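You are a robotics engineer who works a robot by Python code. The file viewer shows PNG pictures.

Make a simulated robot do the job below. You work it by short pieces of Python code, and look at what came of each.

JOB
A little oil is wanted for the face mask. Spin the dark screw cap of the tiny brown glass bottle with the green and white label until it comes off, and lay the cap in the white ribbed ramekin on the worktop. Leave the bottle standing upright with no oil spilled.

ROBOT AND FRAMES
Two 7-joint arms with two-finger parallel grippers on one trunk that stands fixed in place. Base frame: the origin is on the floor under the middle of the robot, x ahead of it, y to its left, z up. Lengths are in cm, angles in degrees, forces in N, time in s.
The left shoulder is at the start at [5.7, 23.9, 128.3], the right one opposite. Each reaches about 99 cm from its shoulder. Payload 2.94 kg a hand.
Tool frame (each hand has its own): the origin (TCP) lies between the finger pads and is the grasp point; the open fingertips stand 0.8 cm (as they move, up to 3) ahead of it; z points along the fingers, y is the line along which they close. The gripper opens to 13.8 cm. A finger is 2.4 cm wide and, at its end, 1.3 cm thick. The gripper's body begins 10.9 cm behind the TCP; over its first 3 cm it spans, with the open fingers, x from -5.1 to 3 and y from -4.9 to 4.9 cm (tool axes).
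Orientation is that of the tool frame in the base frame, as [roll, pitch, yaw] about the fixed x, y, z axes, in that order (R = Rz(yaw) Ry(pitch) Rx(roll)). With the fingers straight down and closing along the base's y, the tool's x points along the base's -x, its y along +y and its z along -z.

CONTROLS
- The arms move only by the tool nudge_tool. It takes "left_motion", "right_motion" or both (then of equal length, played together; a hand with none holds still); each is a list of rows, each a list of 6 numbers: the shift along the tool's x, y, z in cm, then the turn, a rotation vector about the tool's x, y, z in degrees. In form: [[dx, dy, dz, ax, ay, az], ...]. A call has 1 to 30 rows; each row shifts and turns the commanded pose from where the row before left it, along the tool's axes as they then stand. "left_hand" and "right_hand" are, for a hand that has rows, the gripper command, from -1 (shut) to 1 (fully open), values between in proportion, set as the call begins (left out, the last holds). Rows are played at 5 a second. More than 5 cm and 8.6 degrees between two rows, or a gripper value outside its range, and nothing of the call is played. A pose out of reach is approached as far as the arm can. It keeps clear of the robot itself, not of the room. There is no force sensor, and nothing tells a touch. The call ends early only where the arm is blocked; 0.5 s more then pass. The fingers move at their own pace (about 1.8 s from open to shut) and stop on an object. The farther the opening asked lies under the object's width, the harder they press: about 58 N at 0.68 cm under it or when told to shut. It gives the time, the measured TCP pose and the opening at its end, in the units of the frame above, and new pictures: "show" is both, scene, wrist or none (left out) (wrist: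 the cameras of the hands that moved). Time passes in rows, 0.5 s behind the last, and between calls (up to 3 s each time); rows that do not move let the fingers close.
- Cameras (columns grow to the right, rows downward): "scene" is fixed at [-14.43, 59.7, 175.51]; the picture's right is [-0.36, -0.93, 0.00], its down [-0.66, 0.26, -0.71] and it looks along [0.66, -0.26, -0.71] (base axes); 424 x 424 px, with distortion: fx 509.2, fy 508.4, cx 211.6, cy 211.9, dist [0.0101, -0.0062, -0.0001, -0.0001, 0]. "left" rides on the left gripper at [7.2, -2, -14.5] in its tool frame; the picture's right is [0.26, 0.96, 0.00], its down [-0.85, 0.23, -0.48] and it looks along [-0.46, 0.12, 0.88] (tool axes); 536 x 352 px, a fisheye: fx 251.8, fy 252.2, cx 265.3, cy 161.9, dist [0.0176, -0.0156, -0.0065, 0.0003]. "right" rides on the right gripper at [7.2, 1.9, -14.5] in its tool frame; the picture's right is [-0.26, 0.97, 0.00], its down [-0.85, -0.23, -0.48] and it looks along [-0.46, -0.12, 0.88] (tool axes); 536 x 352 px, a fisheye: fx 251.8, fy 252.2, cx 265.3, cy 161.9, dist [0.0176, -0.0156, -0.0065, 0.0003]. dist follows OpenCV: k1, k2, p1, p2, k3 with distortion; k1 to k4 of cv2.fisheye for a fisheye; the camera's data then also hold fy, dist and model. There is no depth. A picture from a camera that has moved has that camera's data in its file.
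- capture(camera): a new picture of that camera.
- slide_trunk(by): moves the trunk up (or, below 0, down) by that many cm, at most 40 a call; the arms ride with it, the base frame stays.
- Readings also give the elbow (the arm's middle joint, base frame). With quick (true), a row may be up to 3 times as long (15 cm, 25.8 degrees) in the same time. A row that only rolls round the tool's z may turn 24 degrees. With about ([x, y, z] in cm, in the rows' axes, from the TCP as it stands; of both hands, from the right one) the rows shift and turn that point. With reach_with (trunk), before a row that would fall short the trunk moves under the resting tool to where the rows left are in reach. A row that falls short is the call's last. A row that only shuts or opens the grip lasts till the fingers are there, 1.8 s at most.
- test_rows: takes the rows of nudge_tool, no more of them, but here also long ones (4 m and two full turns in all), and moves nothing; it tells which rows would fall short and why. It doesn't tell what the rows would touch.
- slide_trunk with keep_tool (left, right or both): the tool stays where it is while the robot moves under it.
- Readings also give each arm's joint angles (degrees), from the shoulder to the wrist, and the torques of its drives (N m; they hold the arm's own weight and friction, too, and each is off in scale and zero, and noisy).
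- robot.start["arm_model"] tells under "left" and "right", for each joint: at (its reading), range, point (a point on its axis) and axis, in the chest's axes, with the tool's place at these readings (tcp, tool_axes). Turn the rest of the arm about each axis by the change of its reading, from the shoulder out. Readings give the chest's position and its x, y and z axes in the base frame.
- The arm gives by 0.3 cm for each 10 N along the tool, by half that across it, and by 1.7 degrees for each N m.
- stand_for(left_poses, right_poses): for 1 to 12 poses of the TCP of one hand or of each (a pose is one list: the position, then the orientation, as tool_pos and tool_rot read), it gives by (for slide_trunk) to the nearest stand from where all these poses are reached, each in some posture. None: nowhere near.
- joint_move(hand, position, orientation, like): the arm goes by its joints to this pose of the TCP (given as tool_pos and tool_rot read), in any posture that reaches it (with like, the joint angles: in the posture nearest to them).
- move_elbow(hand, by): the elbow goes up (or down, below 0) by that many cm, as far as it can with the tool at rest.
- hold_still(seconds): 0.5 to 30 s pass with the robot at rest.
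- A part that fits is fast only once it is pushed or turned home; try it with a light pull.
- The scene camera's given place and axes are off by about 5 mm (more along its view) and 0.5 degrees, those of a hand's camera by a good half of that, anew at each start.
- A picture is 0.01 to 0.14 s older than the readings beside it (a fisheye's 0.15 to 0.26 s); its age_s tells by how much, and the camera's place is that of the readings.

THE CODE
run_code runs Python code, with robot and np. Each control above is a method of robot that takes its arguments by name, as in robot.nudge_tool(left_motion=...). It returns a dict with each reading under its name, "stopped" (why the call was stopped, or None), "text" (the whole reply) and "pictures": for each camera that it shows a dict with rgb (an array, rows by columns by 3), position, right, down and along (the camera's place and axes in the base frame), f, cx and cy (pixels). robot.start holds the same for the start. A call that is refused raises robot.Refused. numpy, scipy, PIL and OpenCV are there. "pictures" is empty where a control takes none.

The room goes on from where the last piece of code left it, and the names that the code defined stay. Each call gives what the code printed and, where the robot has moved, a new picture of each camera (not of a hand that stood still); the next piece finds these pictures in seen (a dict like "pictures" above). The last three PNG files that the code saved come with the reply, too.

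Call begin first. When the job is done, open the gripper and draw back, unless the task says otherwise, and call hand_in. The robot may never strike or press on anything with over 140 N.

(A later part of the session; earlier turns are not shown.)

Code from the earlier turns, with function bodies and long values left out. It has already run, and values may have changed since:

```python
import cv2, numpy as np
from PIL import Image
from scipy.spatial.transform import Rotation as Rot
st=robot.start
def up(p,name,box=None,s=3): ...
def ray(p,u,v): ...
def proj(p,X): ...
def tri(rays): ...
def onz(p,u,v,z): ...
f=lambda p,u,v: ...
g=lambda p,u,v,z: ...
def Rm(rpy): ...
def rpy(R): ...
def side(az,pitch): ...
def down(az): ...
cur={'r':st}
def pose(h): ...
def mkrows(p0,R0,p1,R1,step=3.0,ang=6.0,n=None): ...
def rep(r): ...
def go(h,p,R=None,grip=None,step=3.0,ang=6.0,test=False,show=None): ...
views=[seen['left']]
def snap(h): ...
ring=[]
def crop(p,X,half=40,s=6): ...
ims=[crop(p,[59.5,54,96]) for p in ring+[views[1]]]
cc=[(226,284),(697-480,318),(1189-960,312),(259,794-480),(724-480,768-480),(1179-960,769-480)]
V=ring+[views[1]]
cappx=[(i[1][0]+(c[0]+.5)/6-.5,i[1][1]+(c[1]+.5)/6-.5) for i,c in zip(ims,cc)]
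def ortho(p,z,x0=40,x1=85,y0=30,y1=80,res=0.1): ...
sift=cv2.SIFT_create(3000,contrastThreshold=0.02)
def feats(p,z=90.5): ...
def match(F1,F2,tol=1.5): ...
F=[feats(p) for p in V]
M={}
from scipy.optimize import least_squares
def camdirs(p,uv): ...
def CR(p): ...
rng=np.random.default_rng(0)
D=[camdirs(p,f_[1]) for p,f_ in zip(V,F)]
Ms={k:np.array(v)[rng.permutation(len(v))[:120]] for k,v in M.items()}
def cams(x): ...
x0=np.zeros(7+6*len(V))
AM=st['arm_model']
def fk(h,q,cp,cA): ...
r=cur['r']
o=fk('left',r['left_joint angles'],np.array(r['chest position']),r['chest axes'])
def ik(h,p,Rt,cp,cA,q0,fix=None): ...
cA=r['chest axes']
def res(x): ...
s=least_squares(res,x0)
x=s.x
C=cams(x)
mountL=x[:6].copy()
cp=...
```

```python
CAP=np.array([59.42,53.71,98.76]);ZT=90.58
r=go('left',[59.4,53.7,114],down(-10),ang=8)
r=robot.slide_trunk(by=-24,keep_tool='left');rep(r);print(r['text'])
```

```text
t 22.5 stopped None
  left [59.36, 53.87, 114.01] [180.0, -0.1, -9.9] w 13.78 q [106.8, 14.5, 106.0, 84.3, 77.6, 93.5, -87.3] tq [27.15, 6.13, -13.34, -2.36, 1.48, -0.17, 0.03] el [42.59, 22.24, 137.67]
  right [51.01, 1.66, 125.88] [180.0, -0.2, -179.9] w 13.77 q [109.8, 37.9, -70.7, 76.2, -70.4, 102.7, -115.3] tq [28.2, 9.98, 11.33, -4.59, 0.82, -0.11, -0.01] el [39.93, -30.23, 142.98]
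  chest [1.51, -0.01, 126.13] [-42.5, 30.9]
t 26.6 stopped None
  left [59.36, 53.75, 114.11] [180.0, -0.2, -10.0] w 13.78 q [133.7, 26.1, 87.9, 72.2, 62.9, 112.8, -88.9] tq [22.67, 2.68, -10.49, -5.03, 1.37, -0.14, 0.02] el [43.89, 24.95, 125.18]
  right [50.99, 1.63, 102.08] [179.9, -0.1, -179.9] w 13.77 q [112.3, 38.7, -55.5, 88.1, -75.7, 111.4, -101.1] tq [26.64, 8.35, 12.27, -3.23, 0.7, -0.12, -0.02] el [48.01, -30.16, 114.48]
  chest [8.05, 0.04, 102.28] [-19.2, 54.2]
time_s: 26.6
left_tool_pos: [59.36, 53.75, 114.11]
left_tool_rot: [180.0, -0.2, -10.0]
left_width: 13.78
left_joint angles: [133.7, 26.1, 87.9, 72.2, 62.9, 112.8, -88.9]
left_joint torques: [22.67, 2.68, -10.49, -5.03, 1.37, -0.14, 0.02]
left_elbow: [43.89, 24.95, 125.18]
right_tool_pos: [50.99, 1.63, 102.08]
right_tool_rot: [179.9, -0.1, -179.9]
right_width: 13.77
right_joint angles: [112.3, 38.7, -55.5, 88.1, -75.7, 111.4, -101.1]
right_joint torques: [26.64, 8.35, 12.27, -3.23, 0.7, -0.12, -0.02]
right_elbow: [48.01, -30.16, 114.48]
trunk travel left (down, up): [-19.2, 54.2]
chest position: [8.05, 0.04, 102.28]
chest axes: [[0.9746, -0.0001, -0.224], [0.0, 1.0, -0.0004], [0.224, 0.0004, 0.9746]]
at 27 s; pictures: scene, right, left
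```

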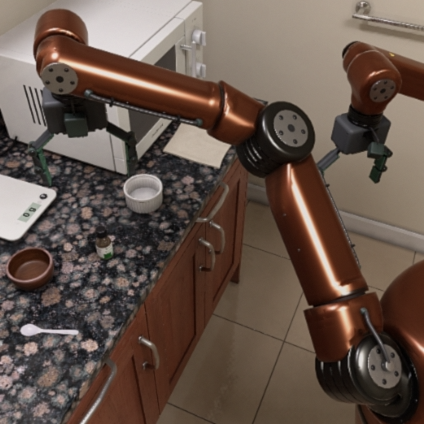

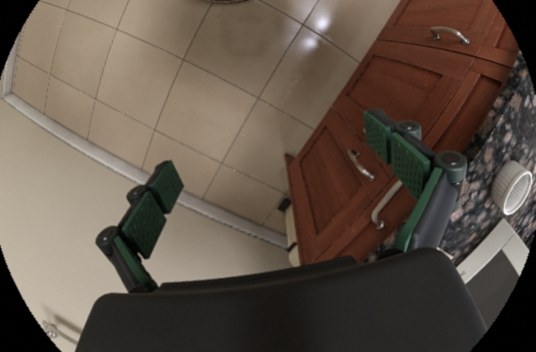

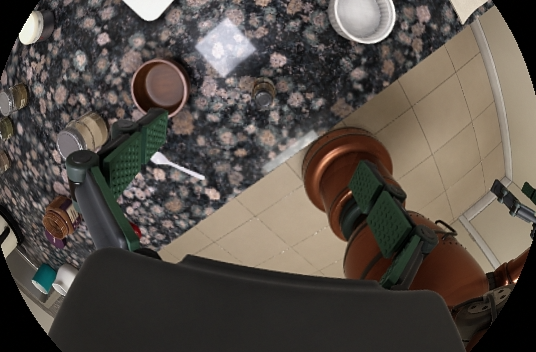

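```python
r=robot.move_elbow(hand='left',by=9);rep(r)
cp=np.array(r['chest position']);cA=r['chest axes']
for az,pt in [(55,20),(55,25),(60,20),(60,25),(65,20)]:
  for q3 in [-60,-80,-100,-120]:
    q,e=ik('right',np.array([59.4,53.7,93.2]),side(az,pt),cp,cA,np.array([112,-10,q3,40,-80,30,10.]),fix=(2,q3))
    print(az,pt,q.round(),round(e,2),fk('right',q,cp,cA)[2][[3,5]].round().tolist())
for q3 in [140,130,120,110]:
    q,e=ik('left',np.array([59.4,53.7,98]),down(60),cp,cA,np.array(r['left_joint angles'])*[1,1,1,1,1,1,0],fix=(2,q3))
    print(q.round(),round(e,2),fk('left',q,cp,cA)[2][3].round())
```

```text
t 28.1 stopped None
  left [59.47, 53.77, 113.94] [180.0, 0.0, -10.0] w 13.78 q [153.2, 33.7, 116.4, 67.7, 36.2, 95.6, -72.7] tq [20.72, -1.67, -7.49, -11.06, 1.4, -0.13, -0.02] el [35.85, 27.45, 133.61]
  right [51.07, 1.65, 101.98] [180.0, -0.2, -179.9] w 13.77 q [112.4, 38.7, -55.4, 88.1, -75.6, 111.6, -101.1] tq [27.57, 8.72, 11.76, -3.31, 0.86, -0.15, 0.03] el [48.39, -30.28, 114.44]
  chest [8.22, 0.06, 102.15] [-19.2, 54.2]
55 20 [ 109.  -12.  -60.   50. -144.   38.   47.] 0.0 [[42.0, -1.0, 103.0], [46.0, 34.0, 102.0]]
55 20 [ 123.  -10.  -80.   48. -131.   30.   62.] 0.0 [[41.0, 0.0, 109.0], [46.0, 34.0, 102.0]]
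55 20 [ 135.  -11. -100.   47. -119.   21.   77.] 0.0 [[38.0, 2.0, 114.0], [46.0, 34.0, 102.0]]
55 20 [ 147.  -16. -120.   45. -106.   11.   92.] 0.0 [[33.0, 5.0, 117.0], [46.0, 34.0, 102.0]]
55 25 [ 112.  -13.  -60.   45. -134.   40.   39.] 0.0 [[42.0, 0.0, 104.0], [46.0, 35.0, 104.0]]
55 25 [ 124.  -10.  -80.   43. -117.   31.   49.] 0.0 [[41.0, 1.0, 109.0], [46.0, 35.0, 104.0]]
55 25 [ 134.  -11. -100.   42.  -97.   22.   55.] 0.0 [[38.0, 2.0, 114.0], [46.0, 35.0, 104.0]]
55 25 [ 143.  -14. -120.   42.  -70.   12.   52.] 0.0 [[35.0, 4.0, 116.0], [46.0, 35.0, 104.0]]
60 20 [ 108.  -10.  -60.   49. -136.   33.   37.] 0.0 [[43.0, -2.0, 102.0], [47.0, 33.0, 102.0]]
60 20 [ 120.   -8.  -80.   47. -124.   25.   52.] 0.0 [[42.0, -1.0, 109.0], [47.0, 33.0, 102.0]]
60 20 [ 133.   -9. -100.   46. -113.   15.   67.] 0.0 [[39.0, 1.0, 114.0], [47.0, 33.0, 102.0]]
60 20 [ 146.  -15. -120.   46. -108.    6.   90.] 0.01 [[34.0, 5.0, 117.0], [47.0, 33.0, 102.0]]
60 25 [ 111.  -11.  -60.   44. -126.   36.   29.] 0.0 [[42.0, -1.0, 103.0], [48.0, 34.0, 104.0]]
60 25 [ 121.   -9.  -80.   43. -109.   27.   37.] 0.0 [[42.0, -0.0, 109.0], [48.0, 34.0, 104.0]]
60 25 [ 131.   -9. -100.   42.  -87.   17.   40.] 0.0 [[40.0, 1.0, 113.0], [48.0, 34.0, 104.0]]
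60 25 [ 140.  -11. -120.   44.  -53.    7.   29.] 0.0 [[37.0, 2.0, 116.0], [48.0, 34.0, 104.0]]
65 20 [ 106.   -9.  -60.   47. -125.   28.   23.] 0.0 [[43.0, -3.0, 101.0], [49.0, 32.0, 102.0]]
65 20 [ 118.   -7.  -80.   46. -110.   19.   34.] 0.0 [[43.0, -2.0, 107.0], [49.0, 32.0, 102.0]]
65 20 [ 129.   -7. -100.   45.  -94.    9.   42.] 0.0 [[41.0, -0.0, 112.0], [49.0, 32.0, 102.0]]
65 20 [ 135.   -9. -120.   49.  -41.   -4.    9.] 0.15 [[39.0, 1.0, 114.0], [49.0, 32.0, 102.0]]
[158.  43. 140.  85.  19.  66.   8.] 0.0 [ 33.  32. 135.]
[152.  34. 130.  89.  35.  70.  -4.] 0.0 [ 37.  27. 133.]
[144.  26. 120.  91.  48.  78. -14.] 0.0 [ 41.  23. 129.]
[135.  20. 110.  93.  59.  87. -21.] 0.0 [ 45.  21. 124.]
at 28 s; pictures: scene
```

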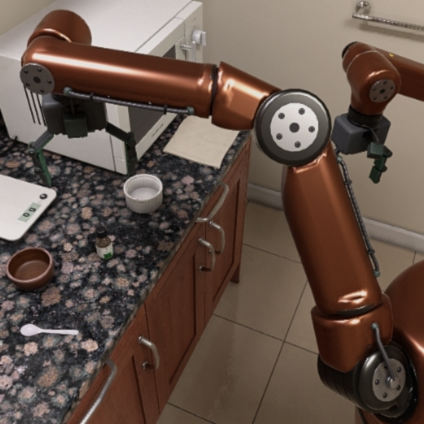

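```python
def path(h,wps,step=3.0,ang=7.0):
    p0,R0=pose(h);rows=[]
    for p,R_ in wps:
        p=np.array(p,float);rows+=mkrows(p0,R0,p,R_,step,ang);p0,R0=p,R_
    return rows
def play(h,rows,grip=None,**k):
    for i in range(0,len(rows),30):
        kw={h+'_motion':rows[i:i+30]};kw.update(k)
        if grip is not None: kw[h+'_hand']=grip
        r=robot.nudge_tool(**kw);rep(r)
        if r['stopped']: print(r['text']);break
    return r
rows=path('right',[([50,10,102],down(100)),([49,30,102],side(58,35))],ang=8)
print(len(rows),robot.test_rows(right_motion=rows)['text'])
```

```text
20 every row is in reach
at 28 s; pictures: scene
```

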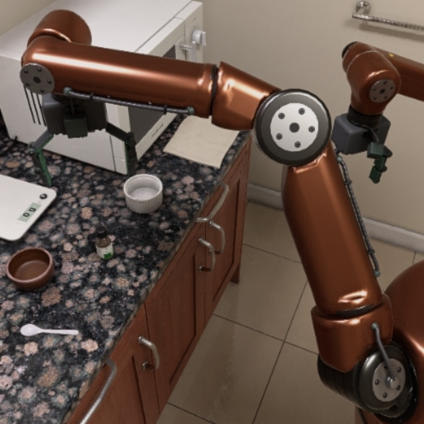

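```python
r=play('right',rows,grip=0.0)
```

```text
t 32.8 stopped None
  left [59.46, 53.74, 113.99] [180.0, -0.1, -10.0] w 13.78 q [153.5, 33.8, 116.5, 67.5, 36.0, 95.6, -72.5] tq [19.65, -1.91, -7.07, -11.05, 1.39, -0.15, 0.0] el [35.85, 27.45, 133.61]
  right [49.01, 30.21, 102.05] [179.6, -55.1, 58.3] w 6.92 q [129.7, 29.3, -75.4, 101.6, -108.1, 50.0, 60.9] tq [23.39, 11.29, 12.51, -6.3, -0.25, -0.94, 0.0] el [45.54, -21.33, 122.31]
  chest [8.14, 0.0, 102.04] [-19.2, 54.2]
at 33 s; pictures: scene, right
```

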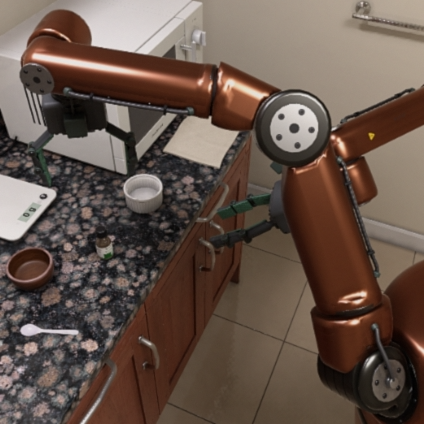

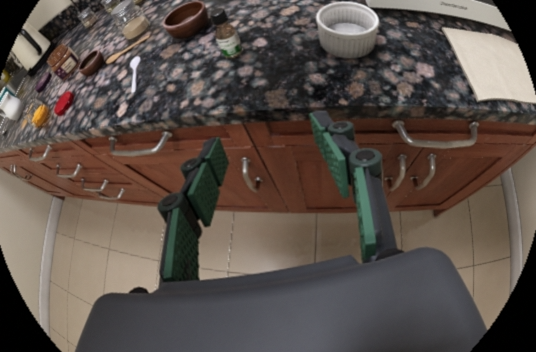

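```python
RV=[snap('right')]
RG=side(58,22);G=np.array([59.42,53.71,93.3])
r=go('right',G-12*RG[:,2],RG)
cur['r']=robot.hold_still(seconds=0.5)
p=snap('right');RV.append(p)
def overlay(p,X,half,s,circles,name=None,pts=()):
    im,(x0,y0)=crop(p,X,half,s);im=im.copy()
    im=(255*(im/255.)**0.7).astype(np.uint8)
    for c,rad,col in circles:
        t=np.linspace(0,2*np.pi,41);uv=proj(p,np.array(c)+rad*np.stack([np.cos(t),np.sin(t),0*t],1))
        uv=(uv-[x0,y0]+.5)*s-.5
        for a in uv: cv2.circle(im,(int(round(a[0])),int(round(a[1]))),1,col,-1)
    for q in pts:
        a=(proj(p,q)[0]-[x0,y0]+.5)*s-.5;cv2.drawMarker(im,(int(a[0]),int(a[1])),(0,255,255),cv2.MARKER_CROSS,12,1)
    if name:Image.fromarray(im).save(name)
    return im,(x0,y0)
bc=[(CAP,1.03,(255,0,0)),([59.42,53.71,ZT],1.55,(255,255,0))]
print(overlay(p,[59.42,53.71,94.7],50,10,bc,'a.png')[1])
```

```text
t 35.3 stopped None
  left [59.48, 53.8, 113.92] [179.9, -0.1, -10.0] w 13.78 q [153.8, 33.9, 116.3, 67.3, 35.9, 96.0, -72.5] tq [19.84, -1.83, -7.1, -11.38, 1.4, -0.12, -0.01] el [36.08, 27.37, 133.65]
  right [53.4, 44.2, 97.65] [-179.7, -67.9, 57.7] w 6.85 q [125.0, 9.5, -77.2, 82.3, -133.7, 42.7, 72.3] tq [25.29, 14.96, 13.33, -4.9, -0.38, -0.78, -0.05] el [45.54, -9.64, 115.29]
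  chest [8.39, 0.08, 101.74] [-19.2, 54.2]
(211, 44)
at 36 s; pictures: scene, right, a.png
```

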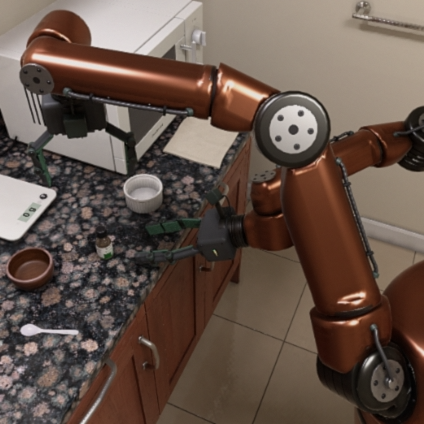

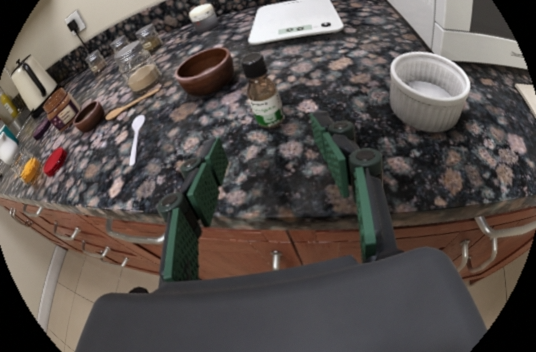

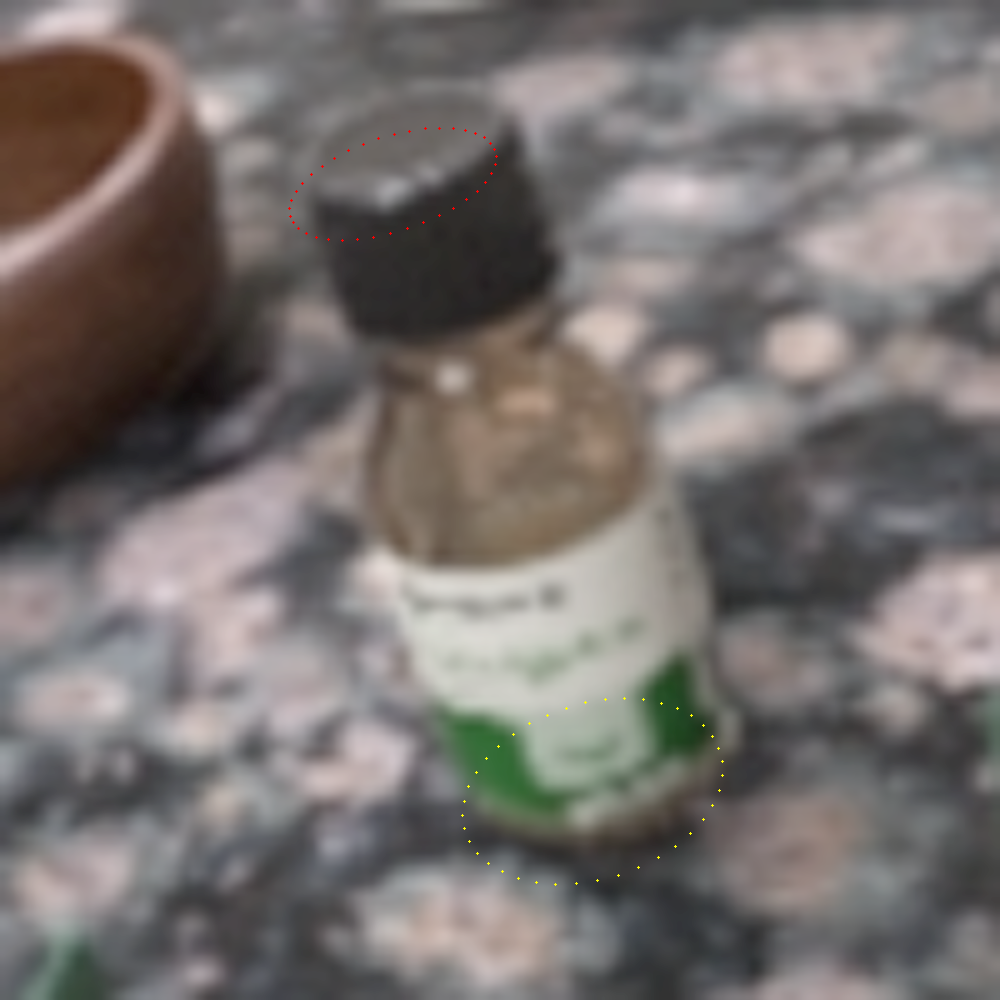

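```python
print(overlay(p,[59.42,53.71,94.7],50,10,[([59.52,53.65,99.15],1.03,(255,0,0)),([59.52,53.65,97.5],1.05,(255,0,0)),([59.52,53.65,95],1.55,(0,255,255)),([59.52,53.65,91],1.55,(255,255,0))],'c.png')[1])
Z=[[0]*6]
r=robot.nudge_tool(left_motion=Z*6,right_motion=Z*6,left_hand=-0.45,right_hand=-0.35);rep(r)
cur['r']=robot.hold_still(seconds=0.5)
pl=snap('left');pr=snap('right')
up(pl,'a.png',(150,60,390,280),5);up(pr,'b.png',(150,60,390,280),5)
```

```text
(211, 44)
t 39.0 stopped None
  left [59.44, 53.72, 113.9] [179.7, 0.0, -10.1] w 3.76 q [153.8, 33.9, 116.3, 67.3, 35.9, 96.1, -72.5] tq [20.58, -2.49, -7.41, -10.84, 1.33, -0.19, -0.04] el [36.15, 27.6, 133.73]
  right [53.4, 44.16, 97.68] [-179.7, -67.9, 57.7] w 4.54 q [125.0, 9.6, -77.2, 82.3, -133.5, 42.7, 72.2] tq [24.74, 14.37, 12.85, -4.53, -0.5, -0.72, 0.01] el [45.73, -9.78, 114.97]
  chest [8.39, 0.07, 101.74] [-19.2, 54.2]
at 40 s; pictures: scene, right, left, c.png, a.png, b.png
```

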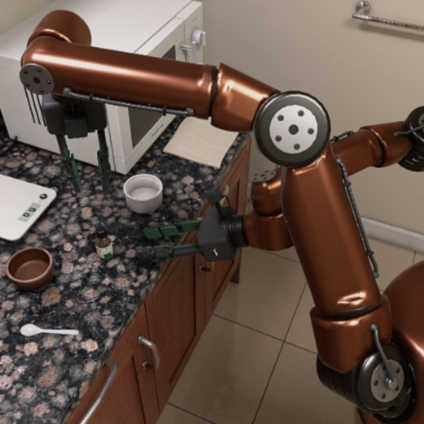

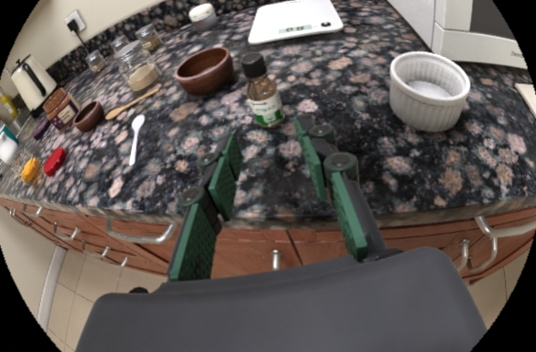

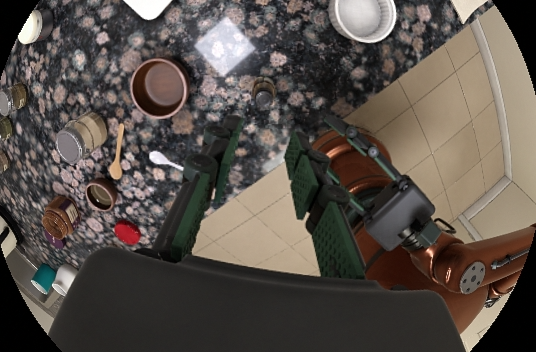

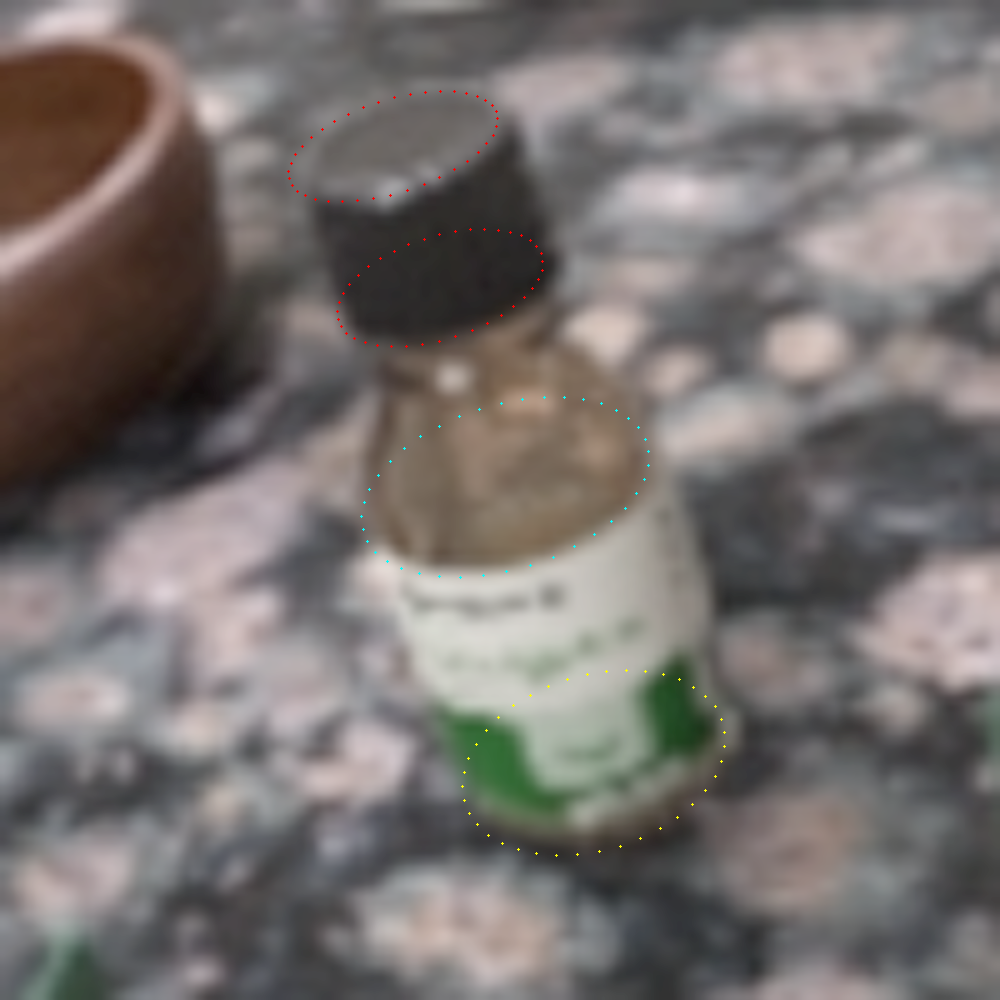

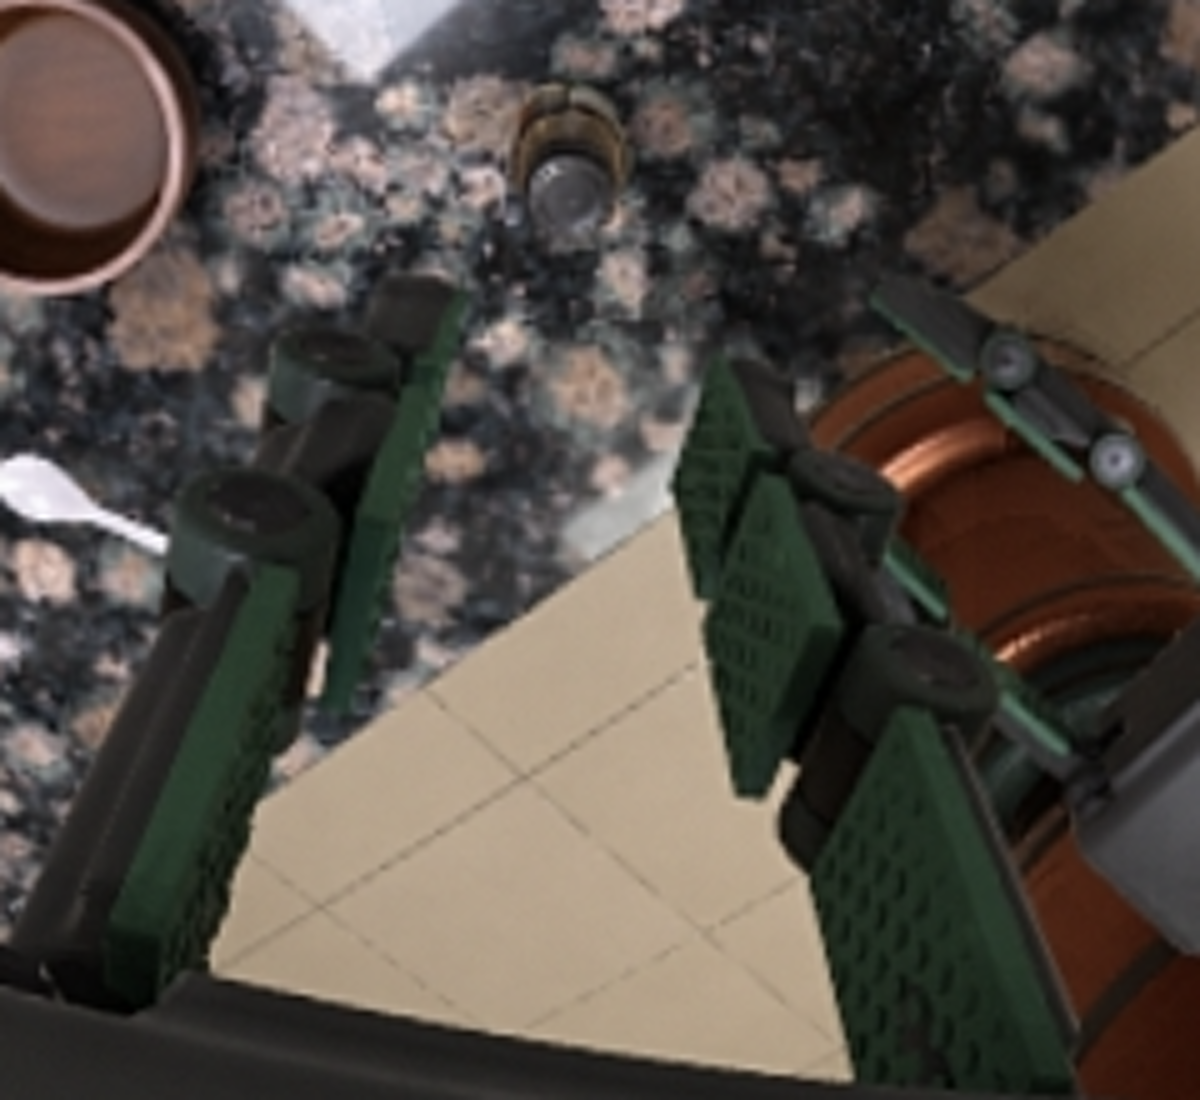

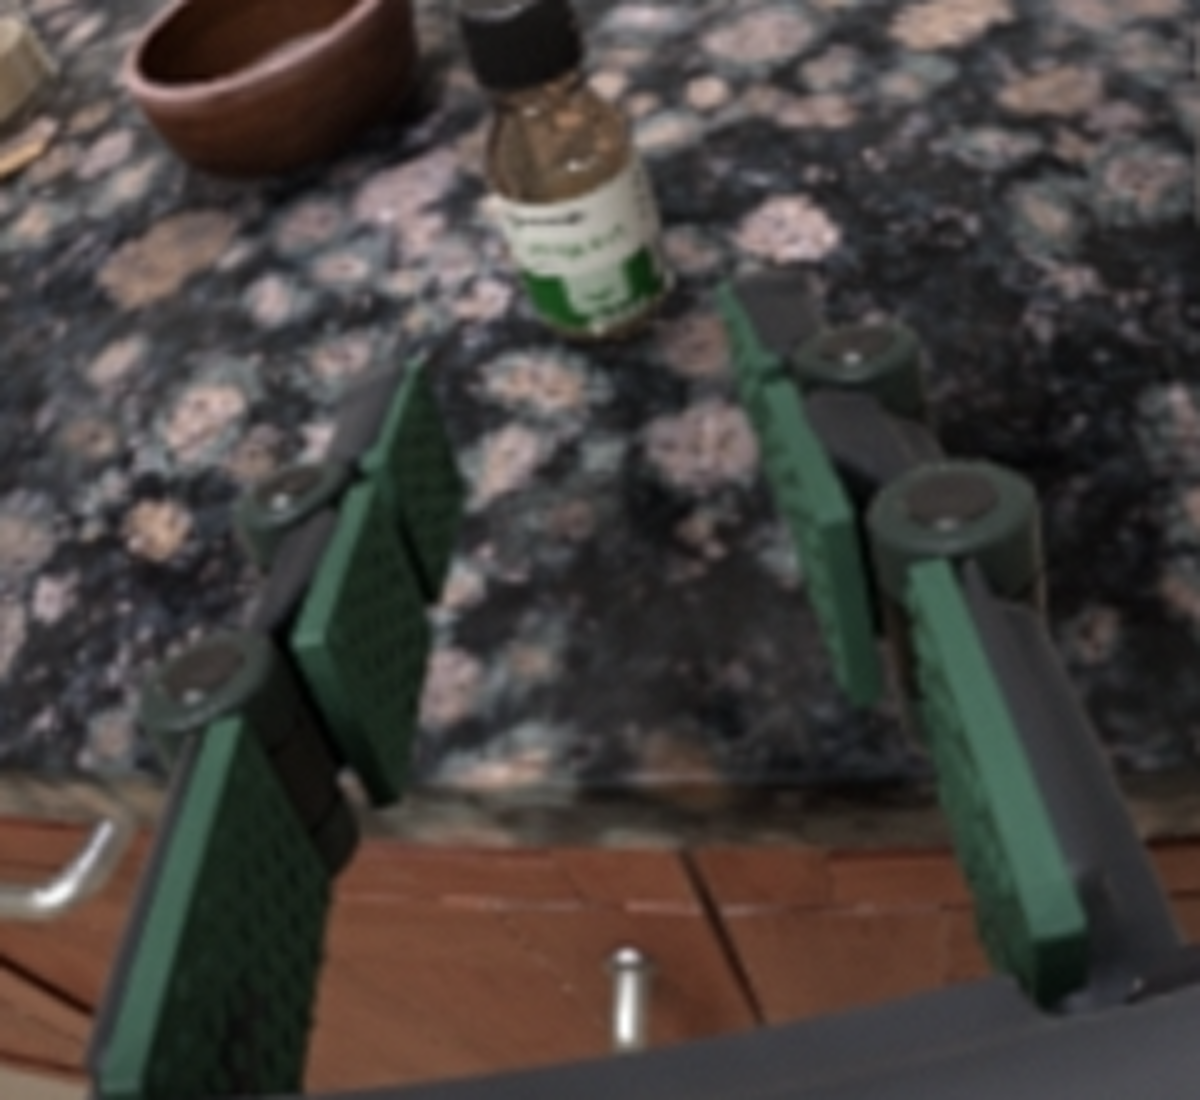

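```python
def toolray(h,u,v):
    p={'f':251.8,'fy':252.2,'cx':265.3,'cy':161.9,'dist':pl['dist'],'model':'fisheye'}
    if h=='left': p.update(position=np.array([7.21,-1.93,-14.55]),along=np.array([-0.4597,0.124,0.8794]),right=np.array([0.2614,0.9652,0.0006]))
    else: p.update(position=np.array([7.21,1.93,-14.55]),along=np.array([-0.4597,-0.124,0.8794]),right=np.array([-0.2614,0.9652,0.0]))
    p['down']=np.cross(p['along'],p['right'])
    if h=='left':
        Rc=CR(p)@Rot.from_rotvec(np.radians(mountL[3:])).as_matrix();p['right'],p['down'],p['along']=Rc.T;p['position']=p['position']+mountL[:3]
    return ray(p,u,v)
def ont(h,u,v,ax,val):
    o,d=toolray(h,150+(u+.5)/5-.5,60+(v+.5)/5-.5);return (o+d*(val-o[ax])/d[ax]).round(2)
print('left')
for n,uv,xx,yy in [('tip near -y',(470,294),1.2,-1.88),('tip near +y',(719,360),1.2,1.88),('tip far +y',(671,483),-1.2,1.88),('distal base near +y',(753,452),1.2,1.88),('distal base far +y',(702,600),-1.2,1.88),('mid top near',(760,475),1.2,1.88),('mid base near',(815,625),1.2,1.88),('mid base far',(737,797),-1.2,1.88),('mid base near -y',(387,523),1.2,-1.88)]:
    print(n,ont('left',*uv,0,xx),ont('left',*uv,1,yy))
print('right')
for n,uv,xx,yy in [('tip near +y',(714,292),1.2,2.27),('tip near -y',(421,362),1.2,-2.27),('tip far -y',(465,487),-1.2,-2.27),('distal base near',(381,466),1.2,-2.27),('distal base far',(433,602),-1.2,-2.27),('mid base near',(323,642),1.2,-2.27),('mid base far',(397,800),-1.2,-2.27),('mid base near +y',(820,523),1.2,2.27)]:
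    print(n,ont('right',*uv,0,xx),ont('right',*uv,1,yy))
```

```text
left
tip near -y [ 1.2  -1.83  2.9 ] [ 4.12 -1.88 -5.67]
tip near +y [1.2  1.96 2.77] [1.32 1.88 2.43]
tip far +y [-1.2   1.98  3.33] [-0.98  1.88  2.86]
distal base near +y [ 1.2   2.06 -0.33] [ 1.46  1.88 -0.96]
distal base far +y [-1.2   2.17 -0.08] [-0.6   1.88 -1.12]
mid top near [ 1.2   2.06 -0.98] [ 1.46  1.88 -1.58]
mid base near [ 1.2   2.18 -4.24] [ 1.64  1.88 -5.  ]
mid base far [-1.2   2.2  -4.13] [-0.55  1.88 -4.94]
mid base near -y [ 1.2  -2.13 -4.16] [  8.68  -1.88 -17.23]
right
tip near +y [1.2  2.32 2.56] [1.94 2.27 0.45]
tip near -y [ 1.2  -2.11  2.76] [ 0.96 -2.27  3.46]
tip far -y [-1.2  -2.21  3.26] [-1.31 -2.27  3.5 ]
distal base near [ 1.2  -2.23 -0.64] [ 1.14 -2.27 -0.51]
distal base far [-1.2  -2.4  -0.06] [-0.94 -2.27 -0.51]
mid base near [ 1.2  -2.29 -4.48] [ 1.22 -2.27 -4.52]
mid base far [-1.2  -2.42 -4.13] [-0.92 -2.27 -4.48]
mid base near +y [ 1.2   2.64 -4.4 ] [ 4.33  2.27 -9.69]
at 40 s; pictures: none, as the robot has not moved
```

```python
G=np.array([59.5,53.66,93.55])-1.0*RG[:,2]
r=go('right',G-4.5*RG[:,2],RG,grip=-0.13,step=1.5)
cur['r']=robot.hold_still(seconds=0.5);rep(cur['r'])
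pr=snap('right');RV.append(pr);up(pr,'b.png',(150,40,390,260),5)
print(G-4.5*RG[:,2])
```

```text
t 41.1 stopped None
  left [59.29, 53.81, 113.98] [179.7, 0.0, -10.1] w 3.71 q [152.9, 33.7, 116.9, 68.0, 36.1, 95.3, -72.5] tq [19.92, -1.32, -7.25, -11.65, 1.37, -0.08, -0.02] el [35.92, 27.58, 134.06]
  right [56.95, 49.21, 95.78] [-179.7, -67.8, 57.6] w 6.02 q [122.9, 0.8, -79.0, 64.8, -129.6, 34.7, 63.4] tq [25.13, 15.43, 12.09, -4.16, -0.27, -1.02, 0.04] el [43.91, -5.03, 112.54]
  chest [8.06, 0.06, 102.36] [-19.2, 54.2]
t 41.6 stopped None
  left [59.29, 53.83, 113.96] [179.7, 0.0, -10.1] w 3.78 q [152.9, 33.7, 116.9, 68.0, 36.1, 95.3, -72.5] tq [20.18, -1.68, -7.07, -11.28, 1.36, -0.12, -0.02] el [35.92, 27.58, 134.06]
  right [56.95, 49.22, 95.78] [-179.6, -67.8, 57.6] w 6.02 q [122.9, 0.8, -78.9, 64.8, -129.7, 34.7, 63.5] tq [25.58, 16.09, 11.78, -3.72, -0.19, -0.89, 0.0] el [43.91, -5.03, 112.54]
  chest [8.06, 0.08, 102.36] [-19.2, 54.2]
[56.79767078 49.33536924 95.61033626]
at 42 s; pictures: scene, right, b.png
```

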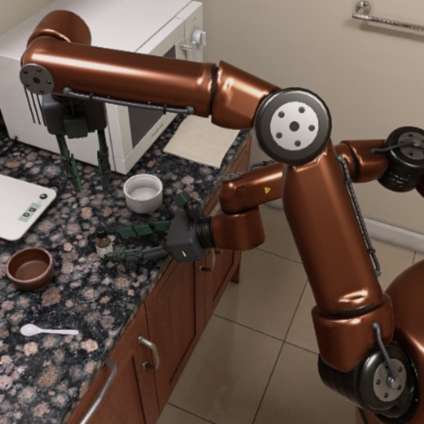

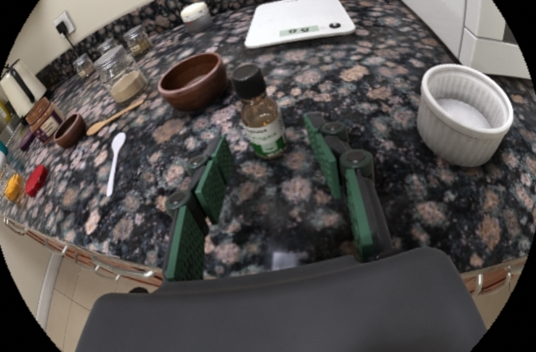

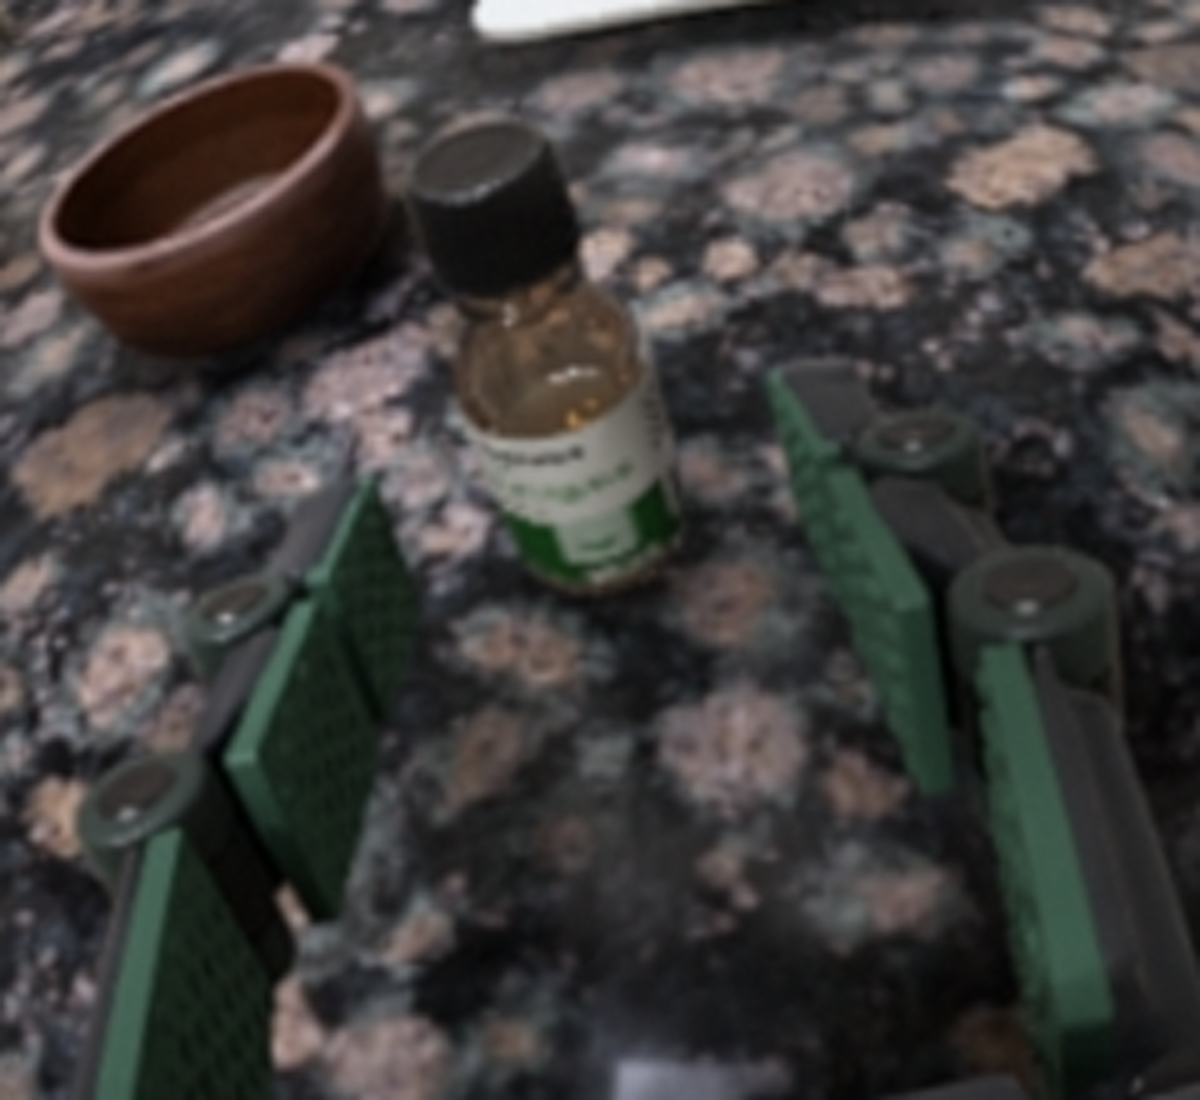

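```python
r=go('right',G,RG,step=1.0)
cur['r']=robot.hold_still(seconds=0.5);rep(cur['r'])
pr=snap('right');RV.append(pr);up(pr,'b.png',(150,40,390,260),5)
pl=snap('left');up(pl,'a.png',(190,40,370,200),6)
print(G)
```

```text
t 43.2 stopped None
  left [59.3, 53.84, 113.96] [179.7, 0.0, -10.1] w 3.78 q [153.0, 33.7, 116.8, 67.9, 36.1, 95.3, -72.5] tq [19.84, -1.55, -6.93, -11.72, 1.42, 0.01, -0.02] el [35.92, 27.58, 134.06]
  right [58.84, 52.96, 93.86] [179.3, -68.3, 58.6] w 6.04 q [122.2, -6.9, -80.4, 49.9, -123.9, 28.4, 54.8] tq [25.17, 15.49, 10.61, -4.06, -0.07, -1.24, 0.03] el [41.9, -1.16, 110.03]
  chest [8.09, 0.09, 102.32] [-19.2, 54.2]
t 43.7 stopped None
  left [59.3, 53.84, 113.95] [179.7, 0.0, -10.1] w 3.78 q [153.0, 33.7, 116.8, 67.9, 36.1, 95.3, -72.5] tq [20.1, -1.66, -6.81, -11.29, 1.4, -0.09, -0.03] el [35.92, 27.58, 134.06]
  right [58.84, 52.96, 93.86] [179.3, -68.3, 58.6] w 6.04 q [122.2, -6.9, -80.4, 49.9, -124.0, 28.4, 55.0] tq [26.08, 16.17, 10.49, -3.81, -0.04, -1.02, 0.06] el [41.9, -1.16, 110.03]
  chest [8.09, 0.09, 102.32] [-19.2, 54.2]
[59.00866741 52.8737035  93.92460659]
at 44 s; pictures: scene, right, b.png, a.png
```

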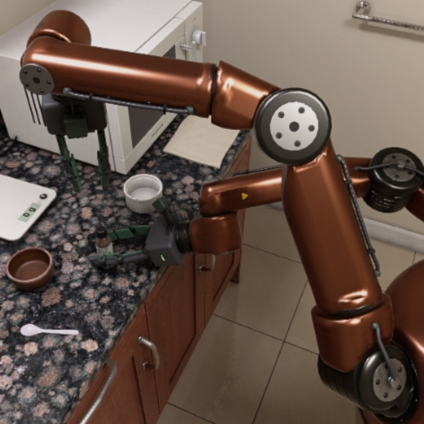

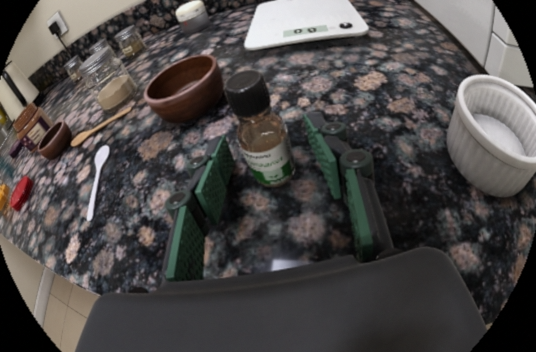

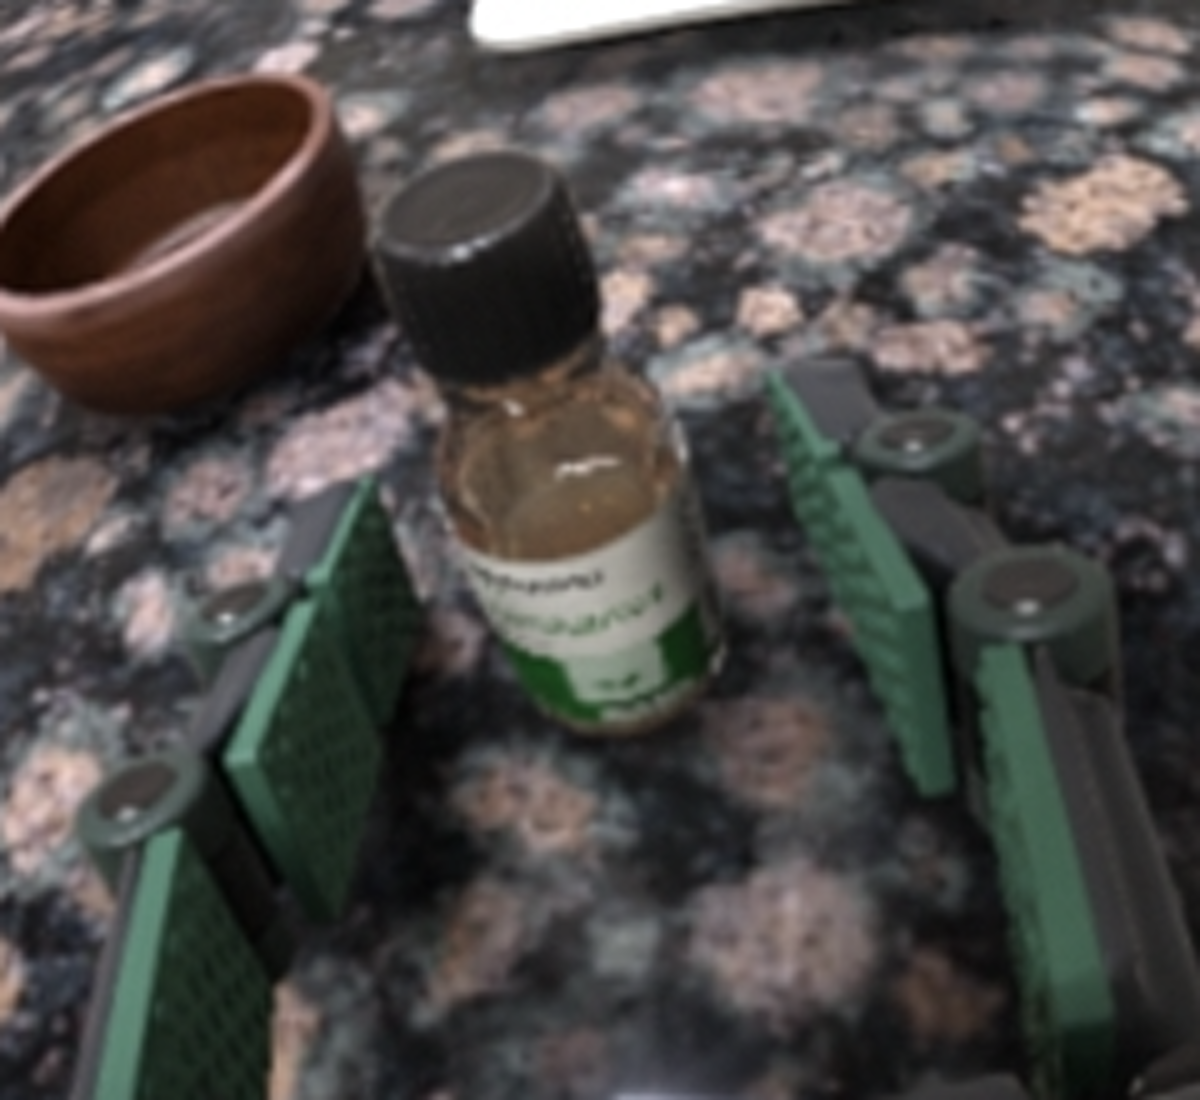

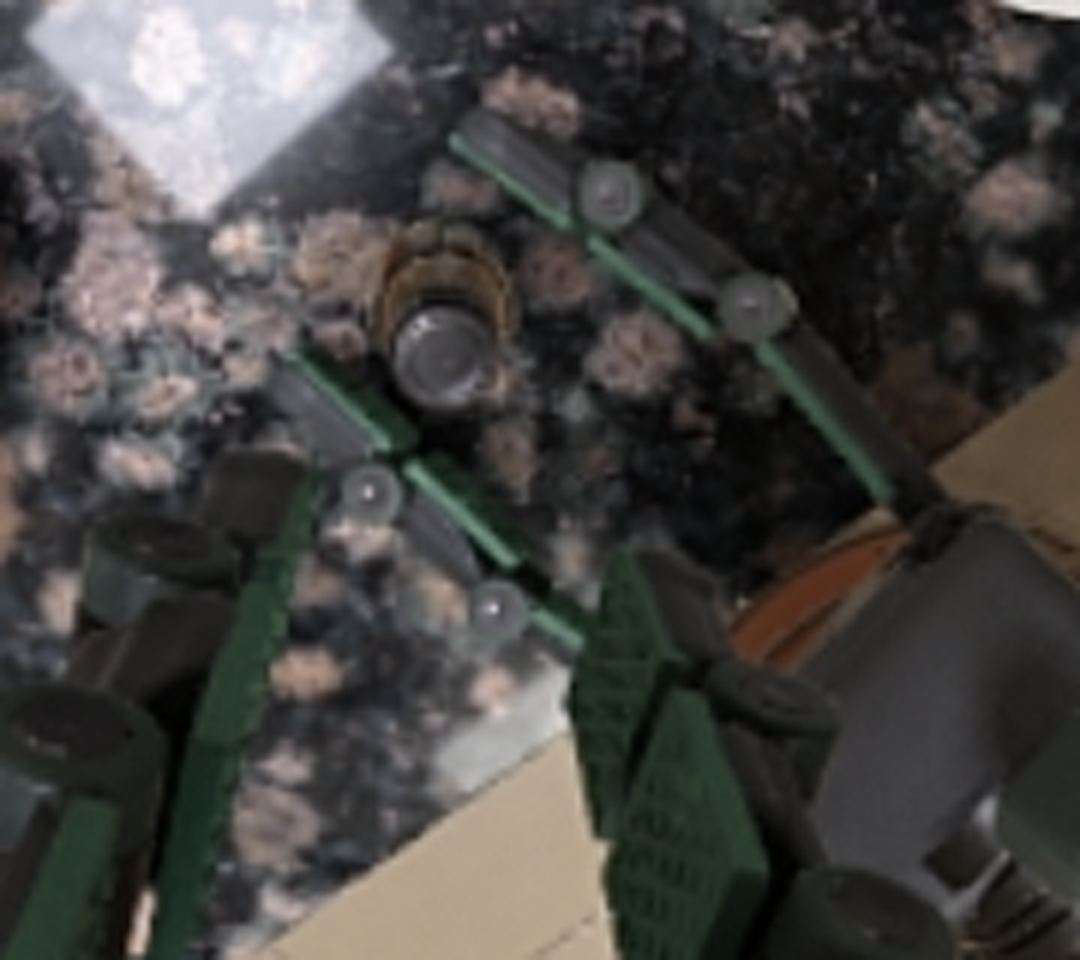

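```python
def w2g(w): return w/13.8*2-1
def grip(h,w,n=3):
    r=robot.nudge_tool(**{h+'_motion':Z*n,h+'_hand':w2g(w)});rep(r);return r
grip('right',3.8)
pr=snap('right');up(pr,'b.png',(200,60,340,200),8)
pl=snap('left');up(pl,'a.png',(220,50,320,150),10)
```

```text
t 44.8 stopped None
  left [59.3, 53.85, 113.95] [179.7, 0.0, -10.1] w 3.71 q [153.0, 33.7, 116.8, 67.9, 36.1, 95.3, -72.5] tq [20.56, -2.13, -7.04, -11.08, 1.38, -0.09, -0.06] el [35.92, 27.58, 134.06]
  right [58.87, 52.95, 93.87] [179.3, -68.3, 58.7] w 3.81 q [122.2, -6.9, -80.4, 49.8, -123.7, 28.4, 54.7] tq [25.99, 16.82, 10.57, -4.11, 0.0, -1.11, -0.04] el [41.9, -1.16, 110.03]
  chest [8.09, 0.09, 102.32] [-19.2, 54.2]
at 45 s; pictures: scene, right, b.png, a.png
```

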